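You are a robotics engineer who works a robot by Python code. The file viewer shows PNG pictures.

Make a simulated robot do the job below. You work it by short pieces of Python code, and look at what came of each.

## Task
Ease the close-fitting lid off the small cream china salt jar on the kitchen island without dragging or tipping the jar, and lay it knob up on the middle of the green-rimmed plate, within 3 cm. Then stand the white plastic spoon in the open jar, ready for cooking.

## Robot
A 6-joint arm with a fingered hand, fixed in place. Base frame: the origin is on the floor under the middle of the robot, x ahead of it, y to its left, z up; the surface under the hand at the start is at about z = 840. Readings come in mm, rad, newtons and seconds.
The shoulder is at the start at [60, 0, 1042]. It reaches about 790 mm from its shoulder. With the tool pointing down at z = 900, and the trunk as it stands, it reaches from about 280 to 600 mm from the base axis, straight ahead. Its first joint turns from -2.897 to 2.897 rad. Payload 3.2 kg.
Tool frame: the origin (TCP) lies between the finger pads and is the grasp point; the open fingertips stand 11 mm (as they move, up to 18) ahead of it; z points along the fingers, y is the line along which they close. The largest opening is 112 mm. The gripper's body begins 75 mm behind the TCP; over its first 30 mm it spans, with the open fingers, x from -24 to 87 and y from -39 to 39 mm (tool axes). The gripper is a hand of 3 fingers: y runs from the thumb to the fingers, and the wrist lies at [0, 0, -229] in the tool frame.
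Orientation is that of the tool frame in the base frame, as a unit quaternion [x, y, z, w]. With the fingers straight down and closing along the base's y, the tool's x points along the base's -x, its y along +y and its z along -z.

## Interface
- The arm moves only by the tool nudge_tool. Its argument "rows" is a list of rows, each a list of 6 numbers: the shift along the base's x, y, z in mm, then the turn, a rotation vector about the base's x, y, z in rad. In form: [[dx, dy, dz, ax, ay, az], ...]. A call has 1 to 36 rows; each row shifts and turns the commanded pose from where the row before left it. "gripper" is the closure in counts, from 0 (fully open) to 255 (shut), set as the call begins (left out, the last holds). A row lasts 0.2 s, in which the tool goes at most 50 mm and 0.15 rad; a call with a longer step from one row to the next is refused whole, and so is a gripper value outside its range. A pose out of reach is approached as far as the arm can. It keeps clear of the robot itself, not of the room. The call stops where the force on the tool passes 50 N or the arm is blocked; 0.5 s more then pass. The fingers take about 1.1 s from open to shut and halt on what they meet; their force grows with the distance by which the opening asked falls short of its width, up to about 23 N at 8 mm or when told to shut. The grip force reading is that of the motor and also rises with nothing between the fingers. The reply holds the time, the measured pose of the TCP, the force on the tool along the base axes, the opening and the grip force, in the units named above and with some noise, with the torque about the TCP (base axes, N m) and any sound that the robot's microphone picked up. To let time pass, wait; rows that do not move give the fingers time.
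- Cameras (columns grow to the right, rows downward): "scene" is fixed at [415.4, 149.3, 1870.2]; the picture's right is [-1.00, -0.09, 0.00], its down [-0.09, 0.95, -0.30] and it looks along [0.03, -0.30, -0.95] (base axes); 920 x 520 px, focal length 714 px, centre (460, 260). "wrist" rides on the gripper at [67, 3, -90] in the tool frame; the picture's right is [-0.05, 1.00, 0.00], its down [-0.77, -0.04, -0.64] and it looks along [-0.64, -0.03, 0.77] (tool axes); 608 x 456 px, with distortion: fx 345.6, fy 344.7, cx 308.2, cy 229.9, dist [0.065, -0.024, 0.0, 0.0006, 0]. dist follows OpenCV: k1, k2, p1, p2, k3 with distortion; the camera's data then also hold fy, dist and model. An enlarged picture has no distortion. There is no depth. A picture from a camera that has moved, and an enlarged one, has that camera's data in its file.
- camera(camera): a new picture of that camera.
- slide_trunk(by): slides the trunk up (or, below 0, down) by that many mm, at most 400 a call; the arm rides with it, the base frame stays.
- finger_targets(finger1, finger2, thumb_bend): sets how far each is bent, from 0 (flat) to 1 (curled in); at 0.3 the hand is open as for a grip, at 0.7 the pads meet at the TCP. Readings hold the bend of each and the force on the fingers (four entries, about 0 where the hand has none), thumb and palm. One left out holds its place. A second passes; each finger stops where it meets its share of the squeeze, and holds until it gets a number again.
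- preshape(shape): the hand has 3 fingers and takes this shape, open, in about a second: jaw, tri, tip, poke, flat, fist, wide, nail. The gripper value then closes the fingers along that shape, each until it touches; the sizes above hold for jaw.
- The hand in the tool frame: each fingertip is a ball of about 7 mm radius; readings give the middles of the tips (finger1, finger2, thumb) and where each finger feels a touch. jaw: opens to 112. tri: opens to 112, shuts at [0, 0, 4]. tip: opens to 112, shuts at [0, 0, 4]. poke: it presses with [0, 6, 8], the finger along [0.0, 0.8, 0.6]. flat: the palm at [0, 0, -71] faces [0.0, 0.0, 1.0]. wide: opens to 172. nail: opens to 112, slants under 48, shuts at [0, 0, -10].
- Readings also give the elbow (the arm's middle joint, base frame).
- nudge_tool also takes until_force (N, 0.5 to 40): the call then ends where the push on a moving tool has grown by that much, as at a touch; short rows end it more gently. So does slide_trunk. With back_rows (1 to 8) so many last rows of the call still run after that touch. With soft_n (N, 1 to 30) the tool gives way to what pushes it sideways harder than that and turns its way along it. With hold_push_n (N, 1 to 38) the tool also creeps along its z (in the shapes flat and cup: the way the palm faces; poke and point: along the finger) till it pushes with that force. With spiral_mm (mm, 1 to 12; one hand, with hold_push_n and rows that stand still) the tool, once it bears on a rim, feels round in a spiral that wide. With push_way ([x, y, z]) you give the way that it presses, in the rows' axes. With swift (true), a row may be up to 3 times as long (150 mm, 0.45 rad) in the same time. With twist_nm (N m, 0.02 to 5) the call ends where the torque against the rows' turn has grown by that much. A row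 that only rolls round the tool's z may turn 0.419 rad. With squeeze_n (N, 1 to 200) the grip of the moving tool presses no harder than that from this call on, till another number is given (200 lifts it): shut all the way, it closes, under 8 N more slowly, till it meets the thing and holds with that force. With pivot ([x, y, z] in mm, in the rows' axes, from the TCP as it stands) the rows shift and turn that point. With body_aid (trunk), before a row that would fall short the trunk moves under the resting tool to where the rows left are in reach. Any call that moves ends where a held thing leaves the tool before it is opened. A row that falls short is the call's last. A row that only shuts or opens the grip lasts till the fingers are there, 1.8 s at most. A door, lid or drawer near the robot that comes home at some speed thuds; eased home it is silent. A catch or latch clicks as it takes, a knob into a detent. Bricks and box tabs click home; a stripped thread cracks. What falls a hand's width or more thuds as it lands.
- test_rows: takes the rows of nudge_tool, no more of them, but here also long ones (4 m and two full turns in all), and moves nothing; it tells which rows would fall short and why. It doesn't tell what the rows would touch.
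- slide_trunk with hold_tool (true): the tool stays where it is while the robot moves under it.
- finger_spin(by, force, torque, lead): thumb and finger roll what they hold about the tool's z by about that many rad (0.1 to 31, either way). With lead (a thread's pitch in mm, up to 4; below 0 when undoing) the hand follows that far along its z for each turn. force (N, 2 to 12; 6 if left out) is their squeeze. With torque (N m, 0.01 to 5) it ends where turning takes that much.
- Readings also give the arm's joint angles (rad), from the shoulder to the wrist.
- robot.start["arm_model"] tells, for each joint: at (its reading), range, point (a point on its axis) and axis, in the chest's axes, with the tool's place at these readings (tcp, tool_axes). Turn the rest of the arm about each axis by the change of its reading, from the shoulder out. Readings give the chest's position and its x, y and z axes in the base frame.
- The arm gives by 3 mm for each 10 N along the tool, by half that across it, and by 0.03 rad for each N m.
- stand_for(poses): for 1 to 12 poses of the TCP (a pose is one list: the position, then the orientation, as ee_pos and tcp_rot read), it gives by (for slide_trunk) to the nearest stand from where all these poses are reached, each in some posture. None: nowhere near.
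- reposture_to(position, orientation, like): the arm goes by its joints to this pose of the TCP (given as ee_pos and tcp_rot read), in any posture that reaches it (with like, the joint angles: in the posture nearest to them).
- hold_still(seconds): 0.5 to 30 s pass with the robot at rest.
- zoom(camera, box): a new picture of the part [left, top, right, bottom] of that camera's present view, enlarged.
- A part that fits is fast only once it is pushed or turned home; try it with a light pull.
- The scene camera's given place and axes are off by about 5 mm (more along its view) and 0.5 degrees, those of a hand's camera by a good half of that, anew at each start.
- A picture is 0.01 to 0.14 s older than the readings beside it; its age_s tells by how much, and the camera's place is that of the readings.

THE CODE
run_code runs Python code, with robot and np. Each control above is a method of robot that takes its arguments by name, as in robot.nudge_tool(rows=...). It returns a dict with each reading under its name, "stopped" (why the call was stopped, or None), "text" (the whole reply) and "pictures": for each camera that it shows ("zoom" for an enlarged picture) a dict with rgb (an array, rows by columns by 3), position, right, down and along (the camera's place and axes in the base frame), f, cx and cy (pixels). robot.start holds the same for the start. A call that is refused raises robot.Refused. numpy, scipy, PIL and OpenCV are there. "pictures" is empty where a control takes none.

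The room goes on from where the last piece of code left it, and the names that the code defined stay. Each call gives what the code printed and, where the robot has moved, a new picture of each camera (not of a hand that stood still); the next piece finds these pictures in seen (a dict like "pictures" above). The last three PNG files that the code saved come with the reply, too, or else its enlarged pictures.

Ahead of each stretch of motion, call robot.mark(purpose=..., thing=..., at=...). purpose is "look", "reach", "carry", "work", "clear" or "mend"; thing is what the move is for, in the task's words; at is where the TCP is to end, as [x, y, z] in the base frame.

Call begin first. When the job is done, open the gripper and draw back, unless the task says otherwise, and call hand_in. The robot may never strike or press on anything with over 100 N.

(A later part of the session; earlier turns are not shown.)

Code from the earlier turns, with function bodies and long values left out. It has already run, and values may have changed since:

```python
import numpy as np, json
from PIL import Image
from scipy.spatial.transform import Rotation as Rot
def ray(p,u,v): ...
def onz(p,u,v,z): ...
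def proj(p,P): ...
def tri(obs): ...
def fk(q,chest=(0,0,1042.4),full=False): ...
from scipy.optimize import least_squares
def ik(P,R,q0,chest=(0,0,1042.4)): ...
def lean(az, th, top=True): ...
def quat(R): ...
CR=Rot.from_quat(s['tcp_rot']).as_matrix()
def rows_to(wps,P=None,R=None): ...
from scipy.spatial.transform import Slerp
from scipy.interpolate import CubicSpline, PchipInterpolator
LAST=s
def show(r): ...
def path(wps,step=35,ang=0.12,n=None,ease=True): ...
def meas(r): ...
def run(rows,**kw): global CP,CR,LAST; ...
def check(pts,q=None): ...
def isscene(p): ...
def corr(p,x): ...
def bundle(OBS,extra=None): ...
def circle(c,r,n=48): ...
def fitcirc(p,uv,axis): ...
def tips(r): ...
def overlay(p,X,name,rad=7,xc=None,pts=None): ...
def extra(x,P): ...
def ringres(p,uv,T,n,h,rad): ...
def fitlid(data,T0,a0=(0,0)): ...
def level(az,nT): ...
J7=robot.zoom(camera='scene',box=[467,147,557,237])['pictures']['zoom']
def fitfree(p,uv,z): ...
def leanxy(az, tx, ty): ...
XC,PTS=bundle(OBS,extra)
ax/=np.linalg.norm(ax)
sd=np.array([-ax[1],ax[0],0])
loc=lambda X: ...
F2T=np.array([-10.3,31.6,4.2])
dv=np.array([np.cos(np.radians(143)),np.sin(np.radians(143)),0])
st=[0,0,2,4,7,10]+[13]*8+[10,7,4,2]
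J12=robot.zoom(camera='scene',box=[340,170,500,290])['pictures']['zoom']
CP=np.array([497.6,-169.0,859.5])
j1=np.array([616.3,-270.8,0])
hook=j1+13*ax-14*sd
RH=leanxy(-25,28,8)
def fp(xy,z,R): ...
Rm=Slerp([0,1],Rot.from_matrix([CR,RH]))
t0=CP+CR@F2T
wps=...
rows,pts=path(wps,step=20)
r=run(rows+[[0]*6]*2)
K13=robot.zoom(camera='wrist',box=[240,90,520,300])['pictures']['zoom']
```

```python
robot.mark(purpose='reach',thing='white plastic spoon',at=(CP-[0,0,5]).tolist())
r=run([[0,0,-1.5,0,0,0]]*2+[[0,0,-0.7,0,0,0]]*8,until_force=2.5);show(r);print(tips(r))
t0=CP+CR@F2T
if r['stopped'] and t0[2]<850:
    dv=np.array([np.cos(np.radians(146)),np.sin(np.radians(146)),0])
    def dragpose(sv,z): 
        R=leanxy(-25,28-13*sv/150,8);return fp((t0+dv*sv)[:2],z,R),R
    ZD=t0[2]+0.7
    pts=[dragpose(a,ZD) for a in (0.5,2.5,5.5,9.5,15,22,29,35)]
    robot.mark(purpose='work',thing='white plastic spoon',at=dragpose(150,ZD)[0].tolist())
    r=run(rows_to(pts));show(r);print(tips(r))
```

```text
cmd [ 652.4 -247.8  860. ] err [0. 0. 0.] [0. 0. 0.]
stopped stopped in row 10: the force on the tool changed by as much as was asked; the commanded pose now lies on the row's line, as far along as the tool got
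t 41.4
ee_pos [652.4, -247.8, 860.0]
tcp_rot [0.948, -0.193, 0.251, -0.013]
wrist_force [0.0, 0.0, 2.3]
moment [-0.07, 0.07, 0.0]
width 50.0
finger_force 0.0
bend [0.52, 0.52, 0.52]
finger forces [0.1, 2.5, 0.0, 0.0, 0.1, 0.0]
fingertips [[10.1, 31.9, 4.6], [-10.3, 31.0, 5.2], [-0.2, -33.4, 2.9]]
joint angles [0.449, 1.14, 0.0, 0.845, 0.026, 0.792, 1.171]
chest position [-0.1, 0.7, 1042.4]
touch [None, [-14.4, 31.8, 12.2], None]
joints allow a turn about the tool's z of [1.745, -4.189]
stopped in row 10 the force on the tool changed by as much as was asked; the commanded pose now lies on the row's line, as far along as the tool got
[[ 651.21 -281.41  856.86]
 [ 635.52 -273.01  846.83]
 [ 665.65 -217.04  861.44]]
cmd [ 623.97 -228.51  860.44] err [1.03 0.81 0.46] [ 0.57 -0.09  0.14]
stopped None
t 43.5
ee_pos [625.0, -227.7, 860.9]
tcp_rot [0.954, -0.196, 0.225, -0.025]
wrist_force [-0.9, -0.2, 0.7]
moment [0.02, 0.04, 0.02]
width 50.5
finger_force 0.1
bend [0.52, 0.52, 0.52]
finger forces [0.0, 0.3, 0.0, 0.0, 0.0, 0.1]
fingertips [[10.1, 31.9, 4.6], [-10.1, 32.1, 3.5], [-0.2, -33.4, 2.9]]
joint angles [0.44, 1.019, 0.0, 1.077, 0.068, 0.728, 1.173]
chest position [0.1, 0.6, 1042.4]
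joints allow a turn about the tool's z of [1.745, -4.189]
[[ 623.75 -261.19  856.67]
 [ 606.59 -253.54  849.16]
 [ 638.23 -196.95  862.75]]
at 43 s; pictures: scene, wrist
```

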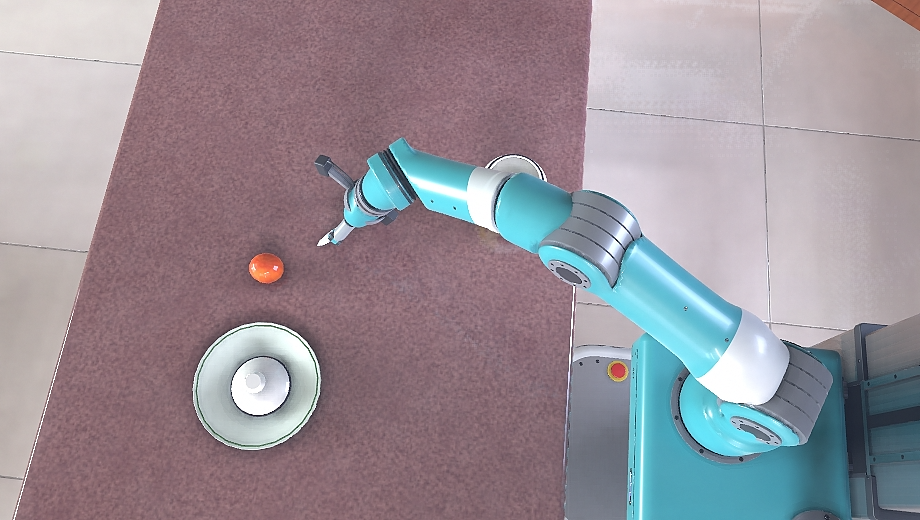

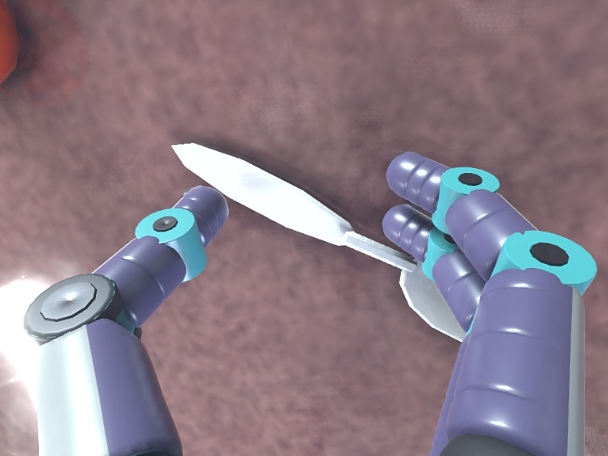

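```python
pts=[dragpose(a,ZD-0.2) for a in (38,44,53,63,73,83,93,103,113,121,127,130)]
check(pts[-2:])
r=run(rows_to(pts));show(r);print(tips(r));r14=r
W14=robot.camera(camera='wrist')['pictures']['wrist']
K14=robot.zoom(camera='wrist',box=[140,110,460,350])['pictures']['zoom']
J14=robot.zoom(camera='scene',box=[340,200,500,320])['pictures']['zoom']
```

```text
[ 549. -178.  859.] [0.41 0.8  0.   1.5  0.09 0.64 1.22] 0.0
[ 547. -176.  859.] [0.41 0.79 0.   1.51 0.09 0.64 1.22] 0.0
cmd [ 546.73 -176.1   859.29] err [-0.33 -1.8   0.51] [ 0.09 -0.06  0.1 ]
stopped None
t 46.2
ee_pos [546.4, -177.9, 859.8]
tcp_rot [0.966, -0.203, 0.157, -0.037]
wrist_force [0.7, 0.5, 0.3]
moment [-0.03, 0.02, 0.01]
width 50.4
finger_force 0.0
bend [0.52, 0.52, 0.52]
finger forces [0.0, 1.0, 0.0, 0.1, 0.0, 0.1]
fingertips [[10.1, 31.9, 4.6], [-10.1, 32.1, 3.5], [-0.2, -33.4, 2.9]]
joint angles [0.407, 0.792, 0.0, 1.51, 0.087, 0.648, 1.216]
chest position [0.1, 0.6, 1042.4]
touch [None, [-13.8, 31.5, 11.7], None]
joints allow a turn about the tool's z of [1.745, -4.189]
[[ 544.5  -211.13  854.04]
 [ 526.53 -203.16  849.23]
 [ 559.86 -147.24  861.51]]
at 46 s; pictures: scene, wrist, 120_zoom.png, 121_zoom.png
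```

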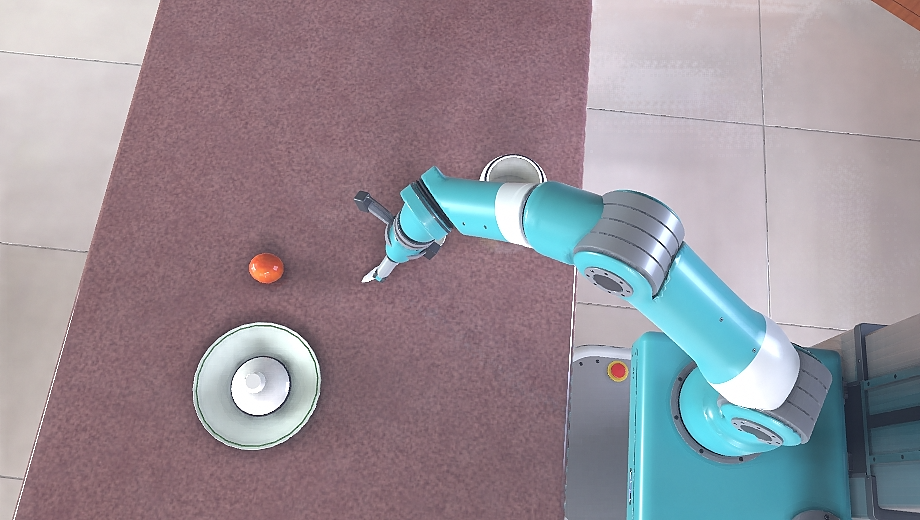

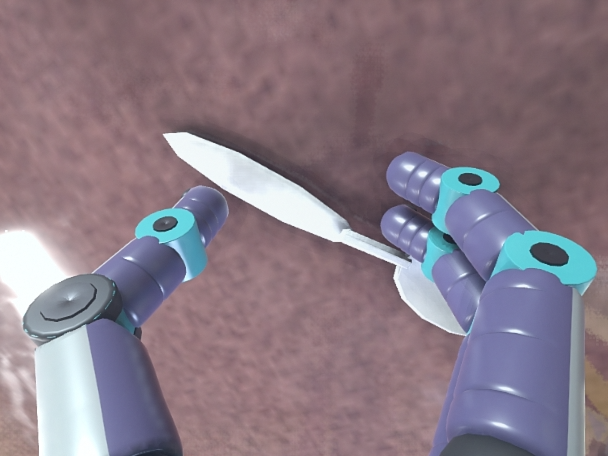

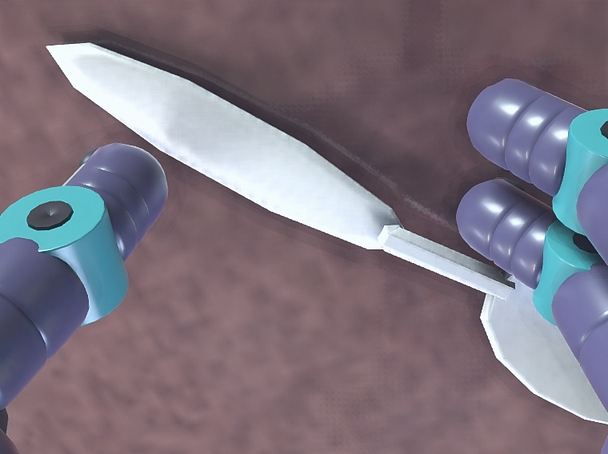

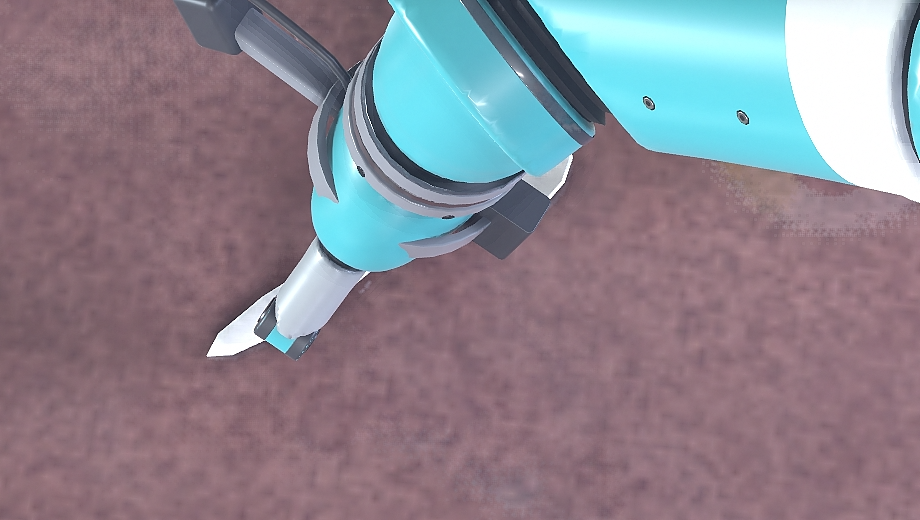

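```python
tp=onz(corr(K14,XC),46,46,843.9);tp2=onz(corr(J14,XC),206.5,356,843.9);j2=onz(corr(K14,XC),386,236,852);j1=onz(corr(K14,XC),511,291,846.9)
print(tp,tp2,j2,j1,np.linalg.norm(tp-j1))
ax=tp-j1;ax[2]=0;ax/=np.linalg.norm(ax);sd=np.array([-ax[1],ax[0],0]);AZ=np.degrees(np.arctan2(ax[1],ax[0]));print(AZ)
GP=j1+66*ax;GP[2]=852;RG_=lean(AZ,0,True);print(GP,np.linalg.norm(GP[:2]-[60,0]))
check([(GP+[0,0,30],RG_),(GP,RG_),(GP+[0,0,60],RG_)])
q=ik(GP+[0,0,60],RG_,LAST['joint angles'])[0]
JC=np.array([377,-284.])
for az in (30,10,-10,-30,-60,-90):
  for th in (65,75):
    R=lean(az,th,True);u=np.array([np.cos(np.radians(az)),np.sin(np.radians(az)),0])
    P=np.r_[JC,965]+u*15
    qq=q.copy();sl=Slerp([0,1],Rot.from_matrix([RG_,R]));mn=9;me=0
    for a in np.linspace(0,1,12):
        qq,e=ik((1-a)*(GP+[0,0,60])+a*(P+[0,0,110]),sl(a).as_matrix(),qq);mn=min(mn,abs(qq[5]));me=max(me,e)
    q2,e=ik(P,R,qq)
    print(az,th,qq,q2,round(e,1),round(mn,2),round(me,1),(P-229*R[:,2]).round(0))
```

```text
[ 588.04 -137.31  843.9 ] [ 587.71 -135.95  843.9 ] [ 531.97 -183.25  852.  ] [ 510.77 -199.85  846.9 ] 99.45686750644026
38.98138887133581
[ 562.07 -158.33  852.  ] 526.4457166026216
[ 562. -158.  882.] [ 0.31  1.02  0.    0.9  -0.42  1.45  0.17] 0.0
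[ 562. -158.  852.] [ 0.31  1.06  0.    0.94 -0.38  1.35  0.2 ] 0.0
[ 562. -158.  912.] [ 0.31  0.99  0.    0.85 -0.46  1.55  0.13] 0.0
30 65 [ 1.19  0.5   0.    1.65  0.59  1.75 -1.12] [ 1.19  0.71  0.    1.75  0.72  1.58 -1.34] 0.0 1.16 0.0 [ 210. -380. 1062.]
30 75 [ 1.23  0.57  0.    1.69  0.66  1.87 -1.3 ] [ 1.23  0.81  0.    1.74  0.74  1.75 -1.52] 0.0 1.13 0.0 [ 198. -387. 1024.]
10 65 [ 1.19  0.3   0.    1.97  0.97  1.35 -0.99] [ 1.19  0.56  0.    2.08  1.17  1.29 -1.37] 0.0 0.95 0.0 [ 187. -317. 1062.]
10 75 [ 1.23  0.37  0.    2.04  1.08  1.5  -1.24] [ 1.23  0.67  0.    2.09  1.19  1.5  -1.61] 0.0 0.92 0.0 [ 174. -320. 1024.]
-10 65 [ 1.1   0.13  0.    2.22  1.43  0.95 -0.93] [ 1.1   0.45  0.    2.34  1.74  1.11 -1.52] 0.0 0.69 0.0 [ 187. -251. 1062.]
-10 75 [ 1.14  0.2   0.    2.31  1.6   1.18 -1.29] [ 1.14  0.57  0.    2.37  1.72  1.42 -1.8 ] 0.0 0.67 0.0 [ 174. -248. 1024.]
-30 65 [ 0.89  0.01  0.    2.38  2.21  0.55 -1.14] [ 0.89  0.38  0.    2.5   2.43  1.04 -1.73] 0.0 0.35 0.0 [ 210. -188. 1062.]
-30 75 [ 0.92  0.08  0.    2.49  2.35  0.92 -1.52] [ 0.92  0.52  0.    2.55  2.31  1.48 -1.97] 0.0 0.38 0.0 [ 198. -181. 1024.]
-60 65 [ 0.53 -0.    0.    2.14 -1.44  0.51  3.  ] [ 0.58  0.22  0.    2.12 -1.37  0.41  3.  ] 85.7 0.18 42.0 [ 281. -117. 1062.]
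-60 75 [ 0.51 -0.01  0.    2.14 -1.5   0.56  3.  ] [ 0.55  0.21  0.    2.11 -1.43  0.47  3.  ] 116.9 0.1 72.7 [ 274. -105. 1024.]
-90 65 [ 0.3   0.29  0.    1.81 -1.54  1.35  3.  ] [ 0.33  0.55  0.    1.72 -1.45  1.31  3.  ] 81.7 0.56 39.6 [ 377.  -91. 1062.]
-90 75 [ 0.25  0.37  0.    1.78 -1.71  1.52  3.  ] [ 0.26  0.7   0.    1.61 -1.66  1.59  3.  ] 100.8 0.48 59.9 [ 377.  -78. 1024.]
at 46 s; pictures: none, as the robot has not moved
```

```python
Rm=Slerp([0,1],Rot.from_matrix([CR,RG_]))
CP=CP+[0,-0.6,0.2]
wps=[(CP+[1.5,-2,9],CR),(CP+[4,0,22],Rm(.12).as_matrix()),(np.r_[GP[:2],886],RG_)]
rows,pts=path(wps,step=10,ang=0.14)
print(len(rows),robot.test_rows(rows=rows)['text'],[round((p+R@F2T)[2]) for p,R in pts])
robot.mark(purpose='reach',thing='white plastic spoon',at=GP.tolist())
r=run(rows);show(r)
r=robot.preshape(shape='nail');show(r);LAST=r;r15=r
W15=robot.camera(camera='wrist')['pictures']['wrist']
J15=robot.zoom(camera='scene',box=[340,200,500,320])['pictures']['zoom']
```

```text
12 every row is in reach
fingertips at the last pose, as now bent (base frame): [[591.0, -177.0, 882.0], [575.0, -189.0, 882.0], [542.0, -132.0, 883.0]] [851, 858, 870, 873, 875, 877, 879, 880, 881, 881, 882, 882]
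cmd [ 562.07 -158.33  886.  ] err [ 0.83  0.93 -0.3 ] [-0.04  0.11 -0.19]
stopped None
t 48.9
ee_pos [562.9, -157.4, 885.7]
tcp_rot [0.943, 0.332, -0.001, 0.0]
wrist_force [0.6, 0.8, 1.3]
moment [0.0, -0.01, -0.02]
width 50.6
finger_force 0.1
bend [0.52, 0.52, 0.52]
finger forces [0.0, 0.1, 0.0, 0.0, 0.0, 0.0]
fingertips [[10.1, 31.9, 4.6], [-10.1, 32.1, 3.5], [-0.2, -33.4, 2.9]]
joint angles [0.304, 1.021, 0.0, 0.883, -0.426, 1.473, 0.164]
chest position [-0.0, 0.8, 1042.4]
joints allow a turn about the tool's z of [2.793, -3.142]
stopped None
t 49.8
ee_pos [562.8, -157.7, 885.6]
tcp_rot [0.944, 0.331, -0.002, 0.0]
wrist_force [0.2, 0.6, 0.0]
moment [0.0, -0.03, 0.01]
width 111.5
finger_force 0.2
bend [0.31, 0.31, 0.32]
finger forces [0.0, 0.0, 0.0, 0.1, 0.0, 0.0]
fingertips [[10.5, 60.4, 5.6], [-10.2, 61.9, 5.2], [-0.1, -60.8, 4.2]]
joint angles [0.304, 1.019, 0.0, 0.883, -0.426, 1.473, 0.166]
chest position [0.1, 0.6, 1042.4]
at 50 s; pictures: scene, wrist, 127_zoom.png
```

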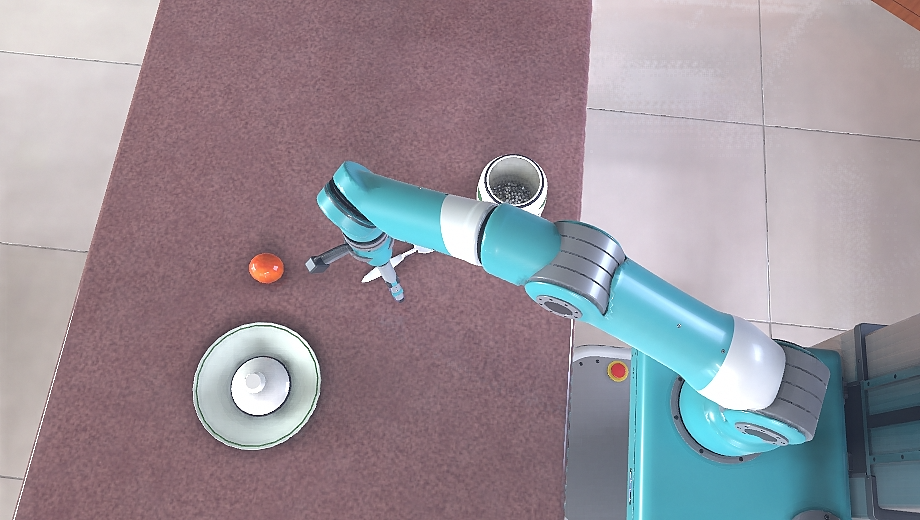

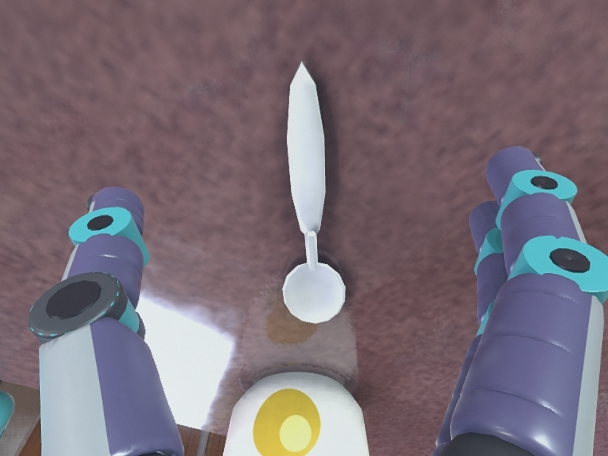

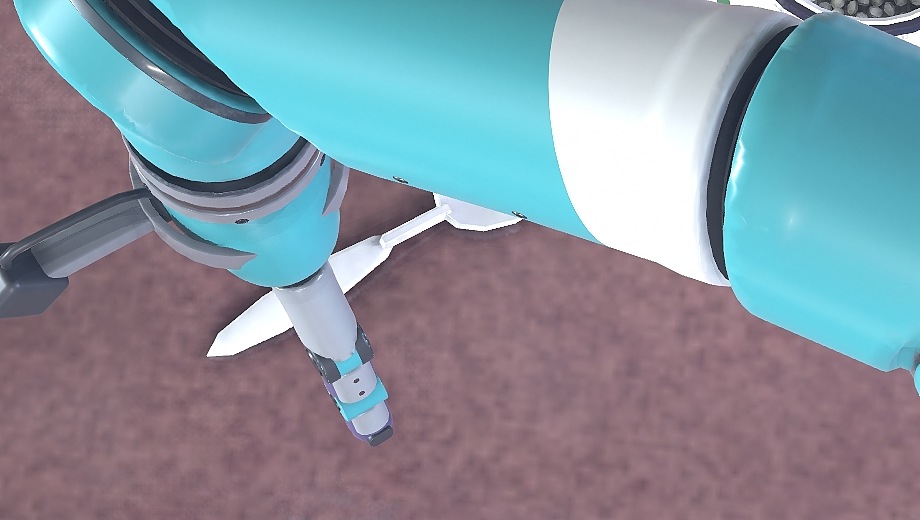

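```python
K15=robot.zoom(camera='wrist',box=[120,50,500,335])['pictures']['zoom']
p,R=meas(r15)
for nm,uv,z in (('tip',(301.5,62),843.9),('j2',(310.5,231),852),('j1',(312,268),846.9)):
    X=onz(corr(W15,XC),*uv,z);print(nm,X,R.T@(X-p))
tp=onz(corr(W15,XC),301.5,62,843.9);j1=onz(corr(W15,XC),312,268,846.9)
ax=tp-j1;ax[2]=0;ax/=np.linalg.norm(ax);AZ=np.degrees(np.arctan2(ax[1],ax[0]));print(AZ)
GP=tp-34*ax;print(GP)
d=np.r_[GP[:2]-p[:2],0]
P=CP+d;P[2]=862
RG_=lean(AZ,0,True) if abs(AZ-39)>1 else CR
rows,pts=path([(P,RG_)],n=6)
robot.mark(purpose='reach',thing='white plastic spoon',at=[P[0],P[1],850])
r=run(rows,gripper=196);show(r);print(tips(r));r16=r
K16=robot.zoom(camera='wrist',box=[180,90,440,285])['pictures']['zoom']
```

```text
tip [ 588.  -137.3  843.9] [32.58 -0.15 41.58]
j2 [ 533.78 -181.1   852.  ] [-37.15   0.2   33.74]
j1 [ 510.38 -199.34  846.9 ] [-66.8   -0.16  38.95]
38.63718307722679
[ 561.44 -158.53  843.9 ]
cmd [ 560.71 -159.16  862.  ] err [ 0.59 -0.54  0.1 ] [ 0.03  0.25 -0.34]
stopped None
t 51.5
ee_pos [561.3, -159.7, 862.1]
tcp_rot [0.944, 0.331, -0.002, -0.001]
wrist_force [0.4, -0.7, 0.6]
moment [-0.01, 0.0, 0.02]
width 30.2
finger_force 1.7
bend [0.66, 0.65, 0.42]
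finger forces [0.0, 0.1, 0.1, 0.0, 0.0, 0.1]
fingertips [[10.1, 20.0, -9.7], [-10.3, 20.7, -10.3], [0.9, -25.0, -12.0]]
joint angles [0.307, 1.047, 0.0, 0.92, -0.396, 1.391, 0.192]
chest position [0.1, 0.5, 1042.4]
joints allow a turn about the tool's z of [2.793, -3.142]
[[ 581.72 -169.02  871.7 ]
 [ 566.23 -182.31  872.37]
 [ 546.44 -139.62  874.18]]
at 52 s; pictures: scene, wrist, 129_zoom.png, 131_zoom.png
```

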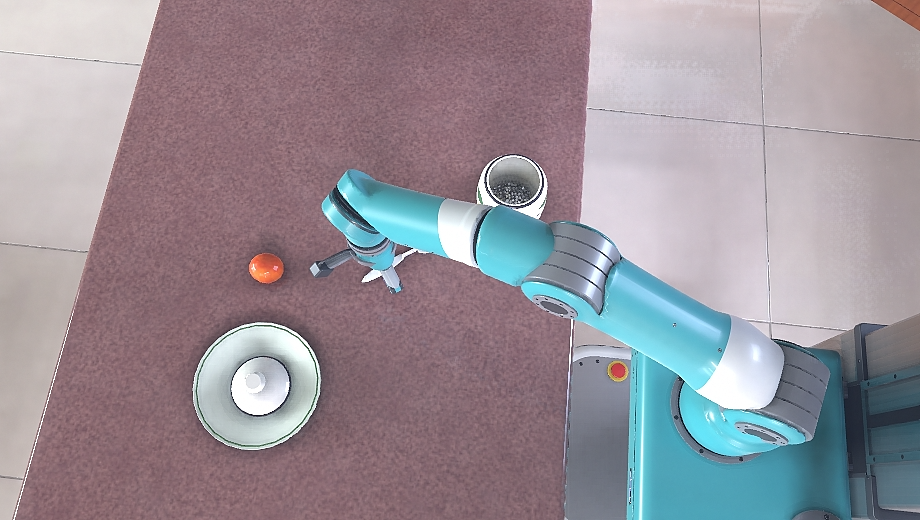

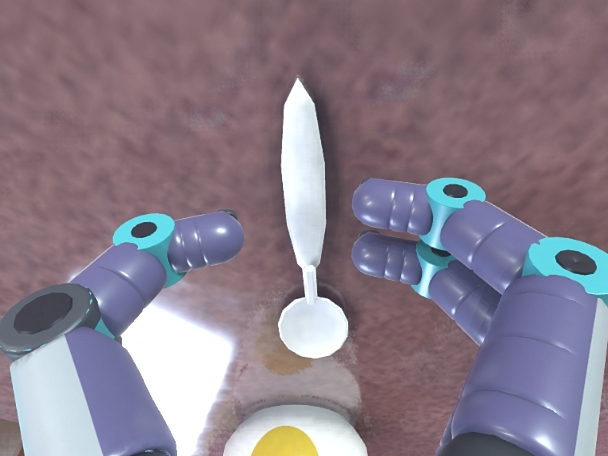

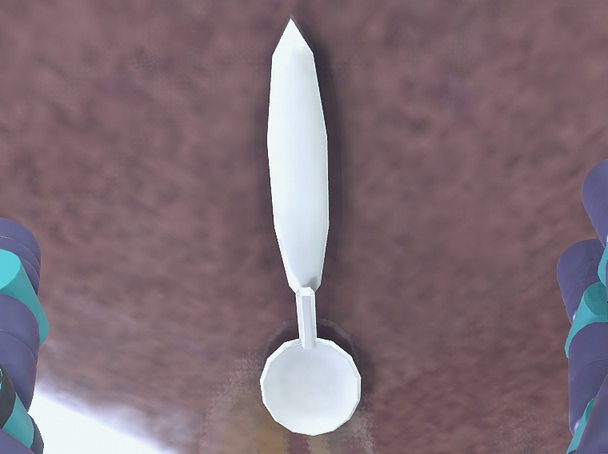

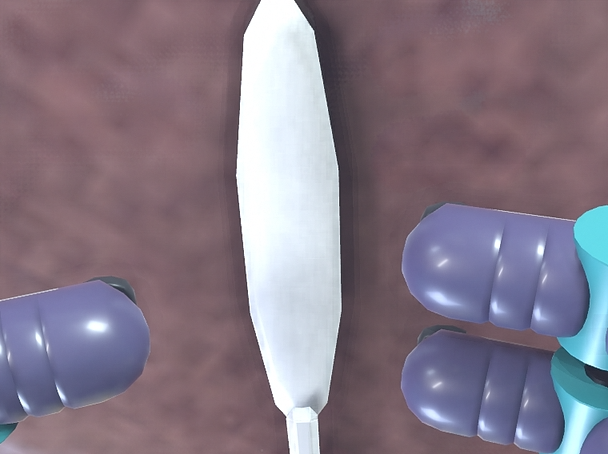

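```python
sh=CR@np.array([0,1.0,0])
rows=[list(sh*0.4+[0,0,-5])+[0,0,0],list(sh*0.4+[0,0,-5])+[0,0,0],list(sh*0.2+[0,0,-5])+[0,0,0],[0,0,-3,0,0,0],[0,0,-2,0,0,0]]+[[0,0,-1,0,0,0]]*10
r=run(rows,until_force=3);show(r);print(tips(r));r17=r
K17=robot.zoom(camera='wrist',box=[180,110,440,305])['pictures']['zoom']
```

```text
cmd [ 561.3 -159.2  835.6] err [0. 0. 0.] [0. 0. 0.]
stopped stopped in row 12: the force on the tool changed by as much as was asked; the commanded pose now lies on the row's line, as far along as the tool got
t 54.4
ee_pos [561.3, -159.2, 835.6]
tcp_rot [0.944, 0.331, -0.002, 0.0]
wrist_force [-0.1, 1.0, 1.2]
moment [0.0, -0.03, 0.0]
width 26.4
finger_force 0.0
bend [0.66, 0.66, 0.5]
finger forces [0.4, 0.1, 0.1, 0.1, 0.2, 0.1]
fingertips [[10.1, 20.0, -9.7], [-10.2, 19.4, -10.2], [0.2, -19.5, -10.5]]
joint angles [0.307, 1.089, 0.0, 0.932, -0.372, 1.325, 0.216]
chest position [-0.0, 0.6, 1042.4]
touch [[10.4, 16.3, -2.3], None, None]
joints allow a turn about the tool's z of [2.793, -3.142]
stopped in row 12 the force on the tool changed by as much as was asked; the commanded pose now lies on the row's line, as far along as the tool got
[[ 581.71 -168.5   845.24]
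 [ 565.49 -180.71  845.81]
 [ 549.32 -143.83  846.12]]
at 54 s; pictures: scene, wrist, 134_zoom.png
```

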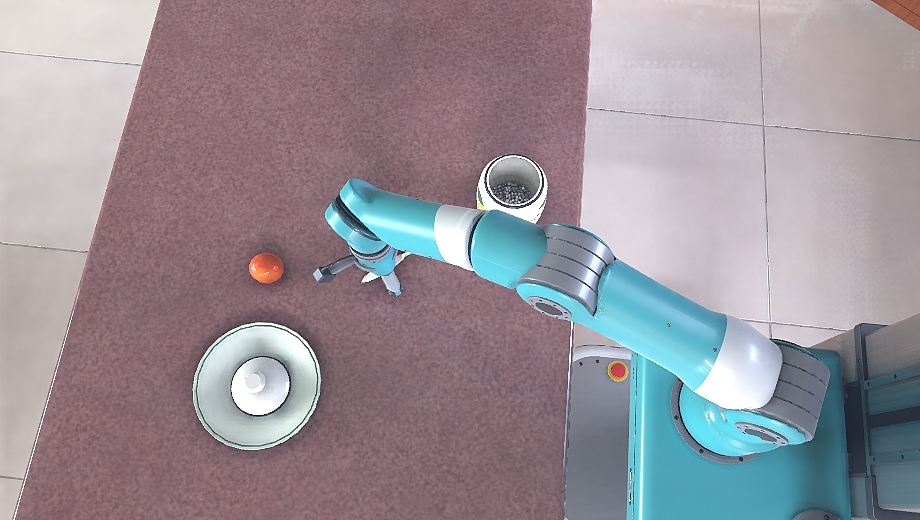

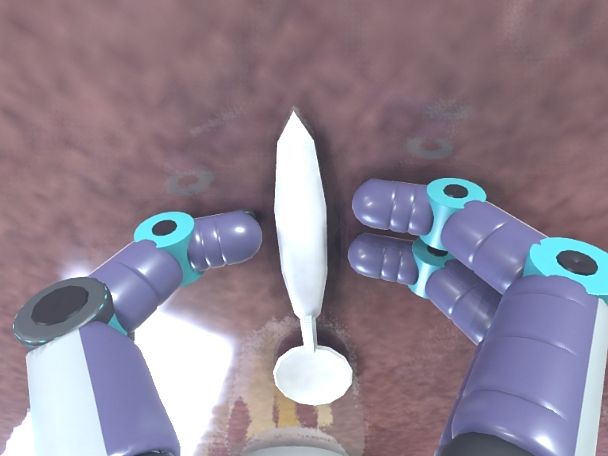

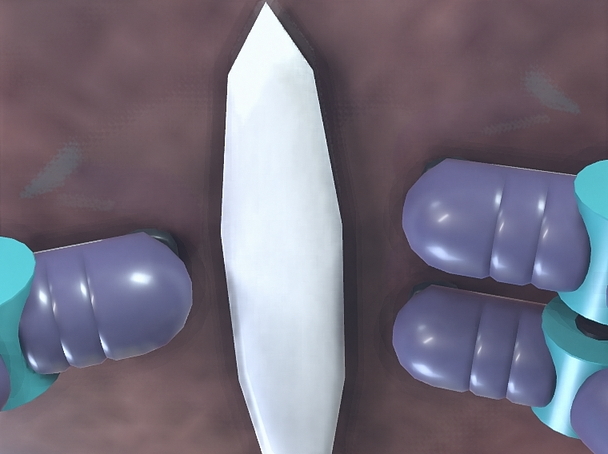

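```python
robot.mark(purpose='reach',thing='white plastic spoon',at=CP.tolist())
r=run([[0]*6]*4,gripper=255,squeeze_n=5,hold_push_n=3);show(r);print(tips(r));r18=r
K18=robot.zoom(camera='wrist',box=[180,110,440,305])['pictures']['zoom']
```

```text
cmd [ 561.3 -159.2  835.6] err [ 0.  -0.1 -0.5] [0. 0. 0.]
stopped None
t 56.0
ee_pos [561.3, -159.3, 835.1]
tcp_rot [0.944, 0.331, -0.002, 0.0]
wrist_force [0.3, -0.2, 2.7]
moment [-0.02, -0.03, 0.02]
width 9.3
finger_force 5.0
bend [0.73, 0.73, 0.92]
finger forces [2.9, 3.1, 0.0, 0.0, 3.7, 0.0]
fingertips [[10.1, 10.1, -10.2], [-10.4, 10.2, -10.5], [-0.2, -13.2, -10.4]]
joint angles [0.307, 1.091, 0.0, 0.932, -0.372, 1.323, 0.216]
chest position [-0.1, 0.7, 1042.4]
mean force [0.26, -0.2, 3.15]
touch [[9.7, 6.8, -6.8], [-9.9, 5.2, -7.8], [0.0, -7.5, -9.9]]
joints allow a turn about the tool's z of [2.793, -3.142]
[[ 575.53 -160.87  845.25]
 [ 559.59 -173.75  845.63]
 [ 552.94 -149.1   845.52]]
at 56 s; pictures: scene, wrist, 137_zoom.png
```

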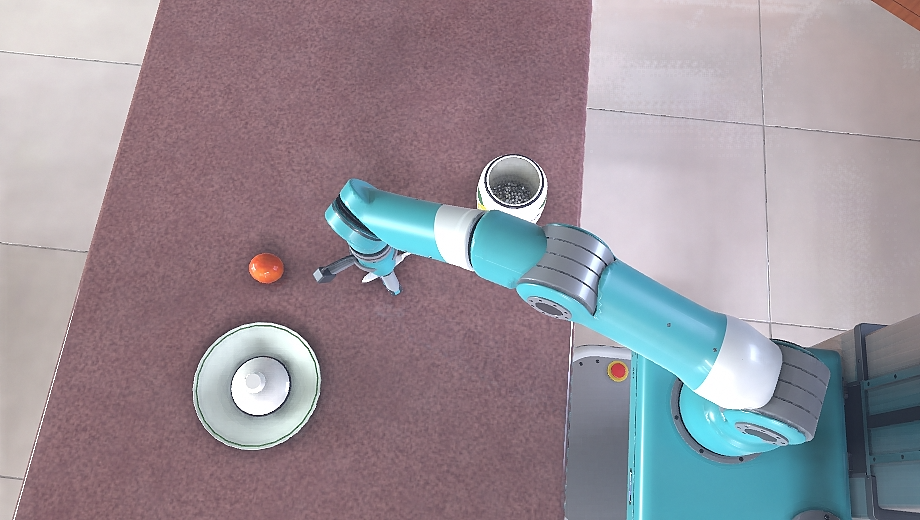

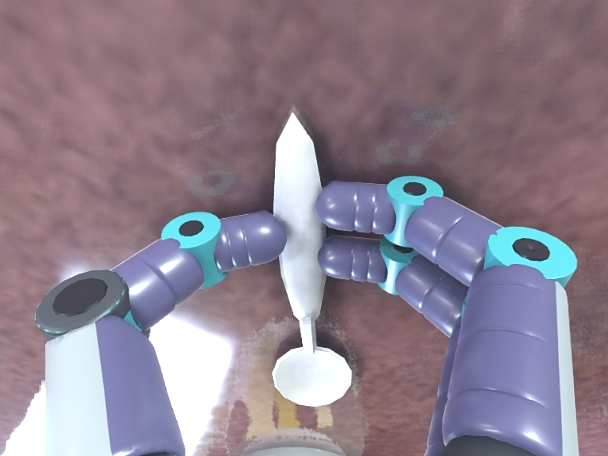

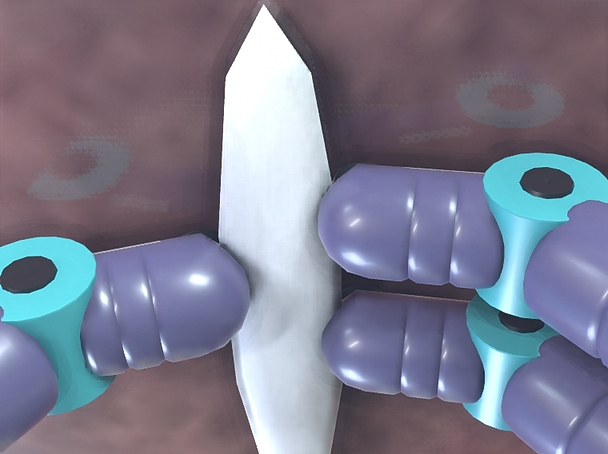

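```python
CP=np.array([561.3,-159.2,835.0])
robot.mark(purpose='carry',thing='white plastic spoon',at=(CP+[0,0,47]).tolist())
r=run([[0,0,a,0,0,0] for a in (2,5,8,8,8,8,8)]);show(r);print(tips(r));r19=r
W19=robot.camera(camera='wrist')['pictures']['wrist']
K19=robot.zoom(camera='wrist',box=[100,90,540,420])['pictures']['zoom']
J19=robot.zoom(camera='scene',box=[320,200,480,320])['pictures']['zoom']
```

```text
cmd [ 561.3 -159.2  882. ] err [ 1.4 -0.3  1.8] [0. 0. 0.]
stopped None
t 57.9
ee_pos [562.7, -159.5, 883.8]
tcp_rot [0.944, 0.331, -0.002, 0.0]
wrist_force [0.4, 0.2, -0.3]
moment [-0.02, 0.0, 0.0]
width 7.8
finger_force 4.9
bend [0.73, 0.74, 0.92]
finger forces [2.2, 1.7, 0.1, 0.0, 3.6, 0.1]
fingertips [[10.1, 10.1, -10.2], [-9.7, 9.6, -11.3], [-0.2, -13.2, -10.4]]
joint angles [0.307, 1.023, 0.0, 0.888, -0.421, 1.461, 0.168]
chest position [0.2, 0.6, 1042.4]
touch [[9.7, 5.9, -8.9], [-13.4, 3.9, -4.1], [0.9, -7.7, -6.9]]
joints allow a turn about the tool's z of [2.793, -3.142]
[[ 576.93 -161.07  893.95]
 [ 561.16 -173.04  895.12]
 [ 554.34 -149.3   894.22]]
at 58 s; pictures: scene, wrist, 141_zoom.png, 142_zoom.png
```

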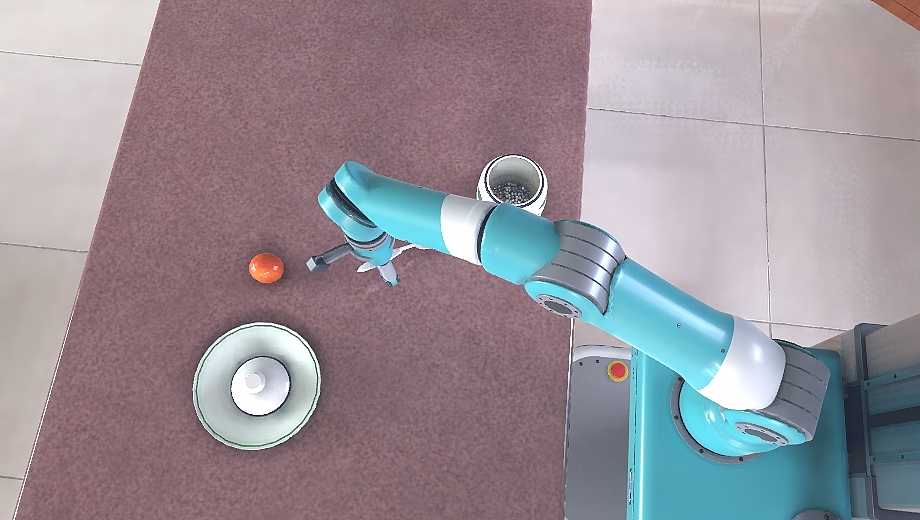

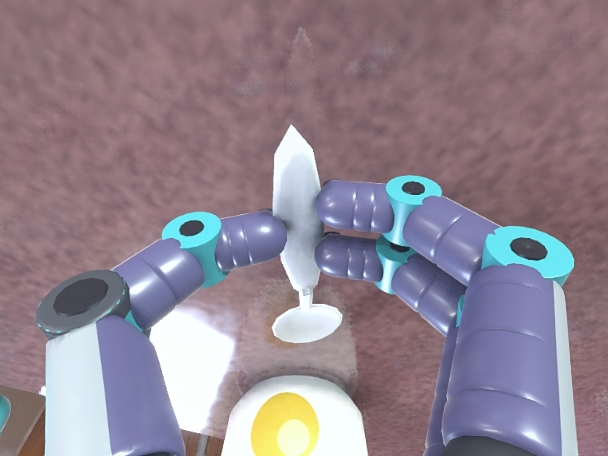

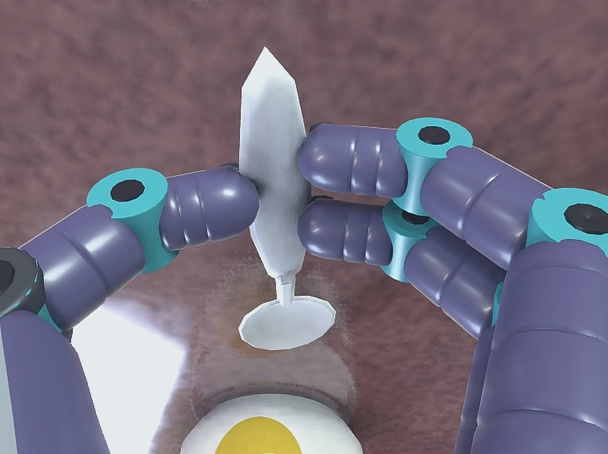

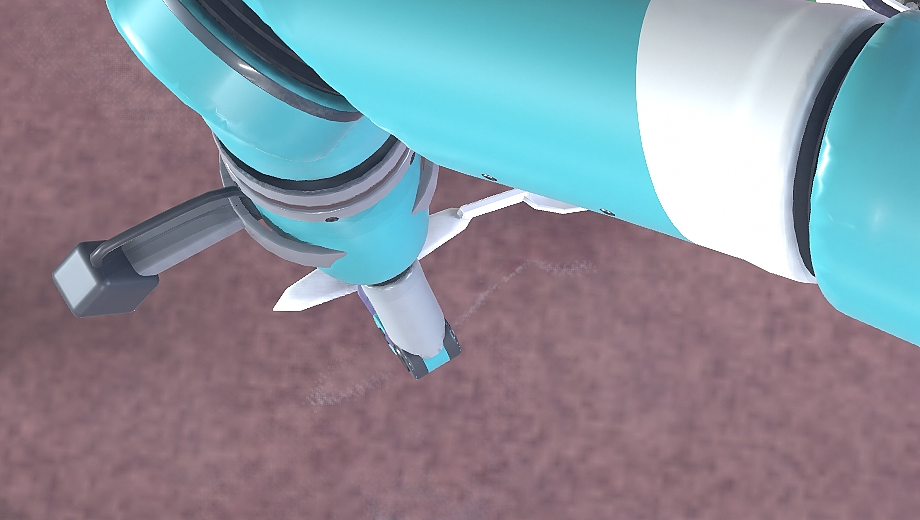

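```python
# spoon model: x along it (0 at the neck's bowl end), z up, as it lay on the top
SM={'tip':(99,0,-3),'j2':(26.4,0,5.1),'j1':(0,0,0),'bt':(-50,0,-1),'bl':(-23,17.7,-1),'br':(-23,-17.7,-1)}
def fitspoon(obs,r,x0):
    p,R=meas(r)
    def pt(x,k): return p+R@(x[:3]+Rot.from_rotvec(x[3:]).as_matrix()@(np.array(SM[k])*[1,-1,-1]-[65,0,0]))
    def f(x):
        res=[]
        for pic,k,u,v in obs:
            X=pt(x,k);d=np.linalg.norm(X-pic['position'])
            res+=list((proj(corr(pic,XC),X)[0]-[u,v])*d/pic['f']/(1.5 if isscene(pic) else 0.6))
        return np.r_[res,(x[:3]-x0[:3])/[4,3,2],x[3]/0.5]
    o=least_squares(f,x0);print('fit',o.x[:3],np.degrees(o.x[3:]),'rms',np.sqrt(np.mean(o.fun**2)))
    out={k:R.T@(pt(o.x,k)-p) for k in SM}
    for k in SM:print(k,out[k],pt(o.x,k))
    return o.x,out
xs,SP=fitspoon([(K19,'tip',266,47),(J19,'tip',273,310),(K19,'j2',286,278),(J19,'j2',461,213),(K19,'j1',285,305),(K19,'bt',289,350),(K19,'bl',238,328),(K19,'br',336,318)],r19,np.array([0,-1,-8,0,0.3,0.]))
b=SP['bt']-SP['tip'];b/=np.linalg.norm(b);print(b,np.degrees(np.arcsin(b[2])))
```

```text
fit [ 0.63 -3.18 -6.74] [ 5.22 15.39  0.48] rms 0.8406938911525592
tip [ 34.2   -2.75 -12.86] [ 587.74 -135.98  896.53]
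j2 [-37.94  -3.52  -1.41] [ 530.88 -180.45  885.36]
j1 [-62.04  -4.51  10.47] [ 511.39 -194.74  873.57]
bt [-109.98   -5.62   24.66] [ 473.2  -223.83  859.56]
bl [-84.02 -22.69  15.91] [ 482.85 -194.27  868.24]
br [-83.88  12.56  19.13] [ 504.96 -221.72  864.97]
[-0.97 -0.02  0.25] 14.583418375579264
at 58 s; pictures: none, as the robot has not moved
```

```python
BT=SP['bt'];AZF=24
u=np.array([np.cos(np.radians(AZF)),np.sin(np.radians(AZF)),0]);JC3=np.array([377,-284,0.])
RF=lean(AZF,66,True);sl=Slerp([0,1],Rot.from_matrix([CR,RF]))
b0=CP+CR@BT;bend_=JC3+u*4+[0,0,958]
bs=np.array([b0,b0+[0,0,42],[452,-238,962],[410,-265,976],bend_]);ts=np.array([0,.2,.52,.78,1]);fr=[0,.14,.56,.88,1]
fb=PchipInterpolator(ts,bs);fa=PchipInterpolator(ts,fr)
n=20;w=np.ones(n);w[[0,-1]]=.35;w[[1,-2]]=.7;uu=np.clip(np.cumsum(w)/w.sum(),0,1)
pts=[]
for a in uu:
    R=sl(float(np.clip(fa(a),0,1))).as_matrix();pts.append((fb(a)-R@BT,R))
check(pts);rows=rows_to(pts);A=np.array(rows);print(np.linalg.norm(A[:,:3],axis=1).max(),np.linalg.norm(A[:,3:],axis=1).max())
print([(round(np.linalg.norm(fb(a)[:2]-JC3[:2])),round(float(fb(a)[2]))) for a in uu])
tr=robot.test_rows(rows=rows)['text'];print(tr)
if tr.startswith('every'):
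    robot.mark(purpose='carry',thing='white plastic spoon',at=(JC3+u*10+[0,0,848]-RF@BT).tolist())
    r=run(rows+[[0]*6]*2);show(r);r20=r
    K20=robot.zoom(camera='wrist',box=[100,90,540,420])['pictures']['zoom']
    J20=robot.zoom(camera='scene',box=[440,90,620,240])['pictures']['zoom']
```

```text
[ 561. -160.  887.] [ 0.31  1.    0.    0.91 -0.41  1.45  0.17] 0.0
[ 561. -160.  898.] [ 0.32  0.97  0.    0.93 -0.39  1.44  0.16] 0.0
[ 560. -162.  915.] [ 0.34  0.92  0.    0.97 -0.34  1.42  0.14] 0.0
[ 559. -164.  932.] [ 0.36  0.87  0.    1.01 -0.29  1.4   0.13] 0.0
[ 558. -166.  949.] [ 0.39  0.82  0.    1.06 -0.23  1.37  0.1 ] 0.0
[ 554. -170.  969.] [ 0.42  0.75  0.    1.12 -0.14  1.33  0.07] 0.0
[ 548. -176.  990.] [ 0.47  0.68  0.    1.19 -0.04  1.29  0.01] 0.0
[ 540. -183. 1011.] [ 0.53  0.62  0.    1.26  0.07  1.26 -0.06] 0.0
[ 530. -192. 1029.] [ 0.59  0.56  0.    1.33  0.19  1.24 -0.15] 0.0
[ 520. -200. 1044.] [ 0.65  0.51  0.    1.39  0.31  1.24 -0.25] 0.0
[ 509. -209. 1055.] [ 0.72  0.47  0.    1.46  0.41  1.24 -0.35] 0.0
[ 494. -220. 1064.] [ 0.79  0.44  0.    1.52  0.52  1.27 -0.48] 0.0
[ 477. -231. 1073.] [ 0.87  0.42  0.    1.58  0.6   1.32 -0.61] 0.0
[ 461. -242. 1079.] [ 0.95  0.41  0.    1.63  0.66  1.38 -0.72] 0.0
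[ 446. -252. 1082.] [ 1.01  0.41  0.    1.66  0.7   1.44 -0.81] 0.0
[ 434. -260. 1083.] [ 1.06  0.42  0.    1.68  0.72  1.49 -0.89] 0.0
[ 423. -267. 1080.] [ 1.1   0.43  0.    1.7   0.73  1.54 -0.96] 0.0
[ 413. -273. 1076.] [ 1.14  0.45  0.    1.72  0.74  1.57 -1.02] 0.0
[ 406. -277. 1071.] [ 1.16  0.47  0.    1.73  0.74  1.59 -1.06] 0.0
[ 403. -278. 1069.] [ 1.17  0.47  0.    1.74  0.74  1.6  -1.08] 0.0
23.264819534403053 0.09444609599416663
[(112, 862), (112, 870), (112, 882), (112, 893), (112, 905), (110, 917), (107, 930), (102, 942), (96, 952), (90, 960), (83, 965), (73, 969), (62, 973), (50, 975), (39, 976), (29, 975), (21, 971), (12, 966), (7, 961), (4, 958)]
every row is in reach
fingertips at the last pose, as now bent (base frame): [[404.0, -290.0, 1082.0], [396.0, -293.0, 1064.0], [390.0, -271.0, 1074.0]]
cmd [ 403.22 -278.47 1068.51] err [ 0.98 -0.83  1.19] [-0.11 -0.39  0.25]
stopped None
t 62.3
ee_pos [404.2, -279.3, 1069.7]
tcp_rot [0.818, 0.177, 0.535, -0.113]
wrist_force [0.0, -0.1, -0.5]
moment [0.0, -0.01, 0.02]
width 4.4
finger_force 5.5
bend [0.73, 0.76, 0.9]
finger forces [3.3, 0.0, 0.0, 0.0, 3.4, 0.1]
fingertips [[10.8, 9.4, -9.6], [-10.0, 6.8, -10.4], [-0.6, -11.4, -8.8]]
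joint angles [1.171, 0.476, 0.0, 1.73, 0.738, 1.611, -1.084]
chest position [0.1, 0.6, 1042.4]
mean force [0.04, 0.2, -0.52]
touch [[7.6, 4.5, -6.4], None, [5.5, -6.6, -3.2]]
joints allow a turn about the tool's z of [4.014, -1.92]
at 62 s; pictures: scene, wrist, 146_zoom.png, 147_zoom.png
```

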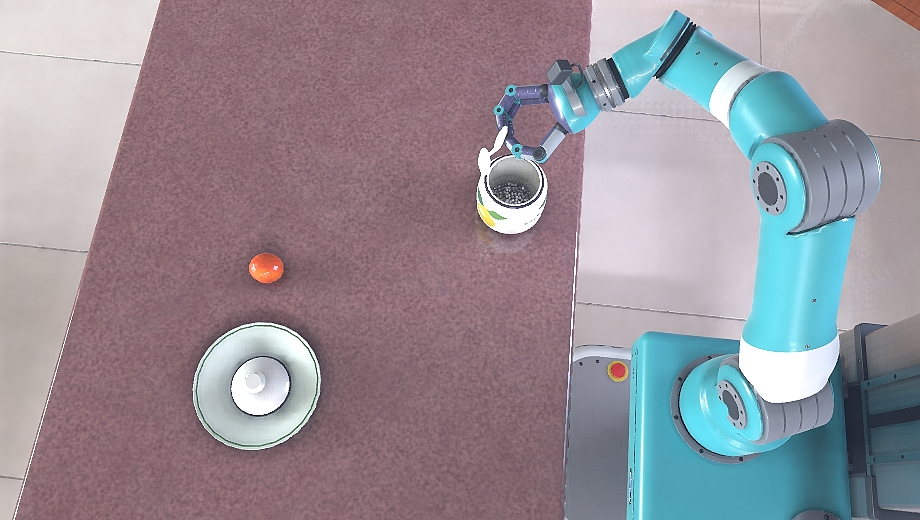

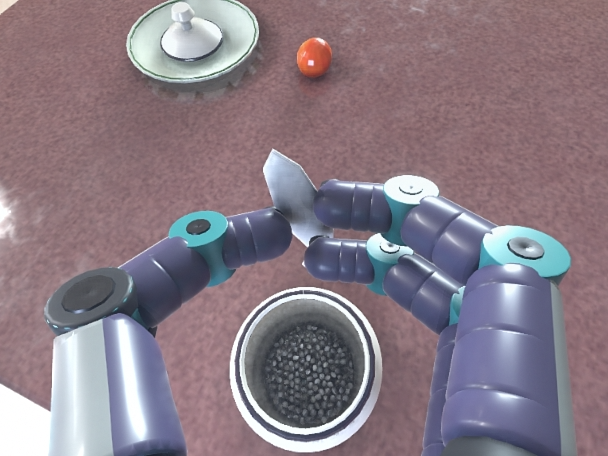

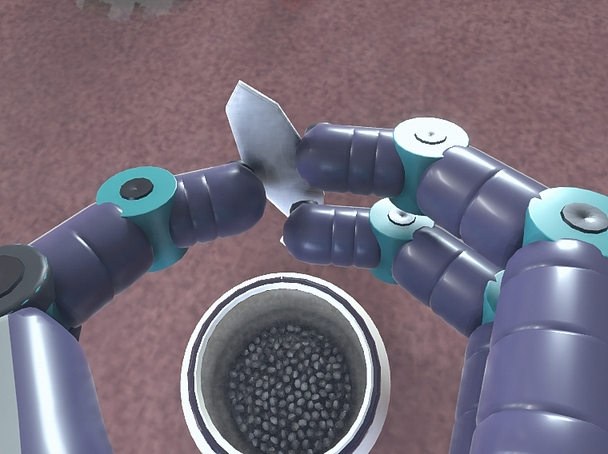

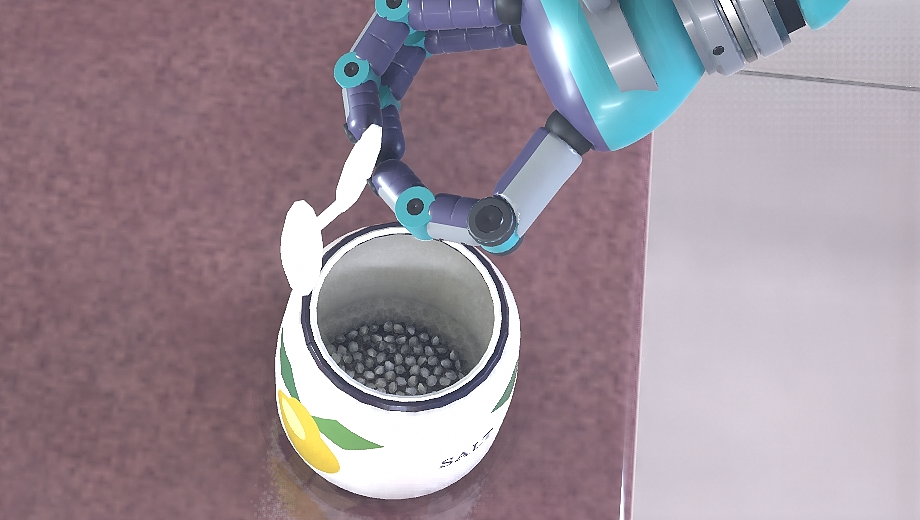

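```python
L20=robot.zoom(camera='scene',box=[462,112,532,192])['pictures']['zoom']
M20=robot.zoom(camera='wrist',box=[230,140,410,290])['pictures']['zoom']
im=L20['rgb'].astype(float)/255
Image.fromarray((np.clip(im,0,1)**2.2*255).astype(np.uint8)).save('a.png')
Image.fromarray(M20['rgb']).save('b.png')
print(tips(r20))
```

```text
[[ 403.97 -289.64 1083.49]
 [ 394.66 -291.08 1064.75]
 [ 391.94 -272.3  1072.63]]
at 62 s; pictures: a.png, b.png
```

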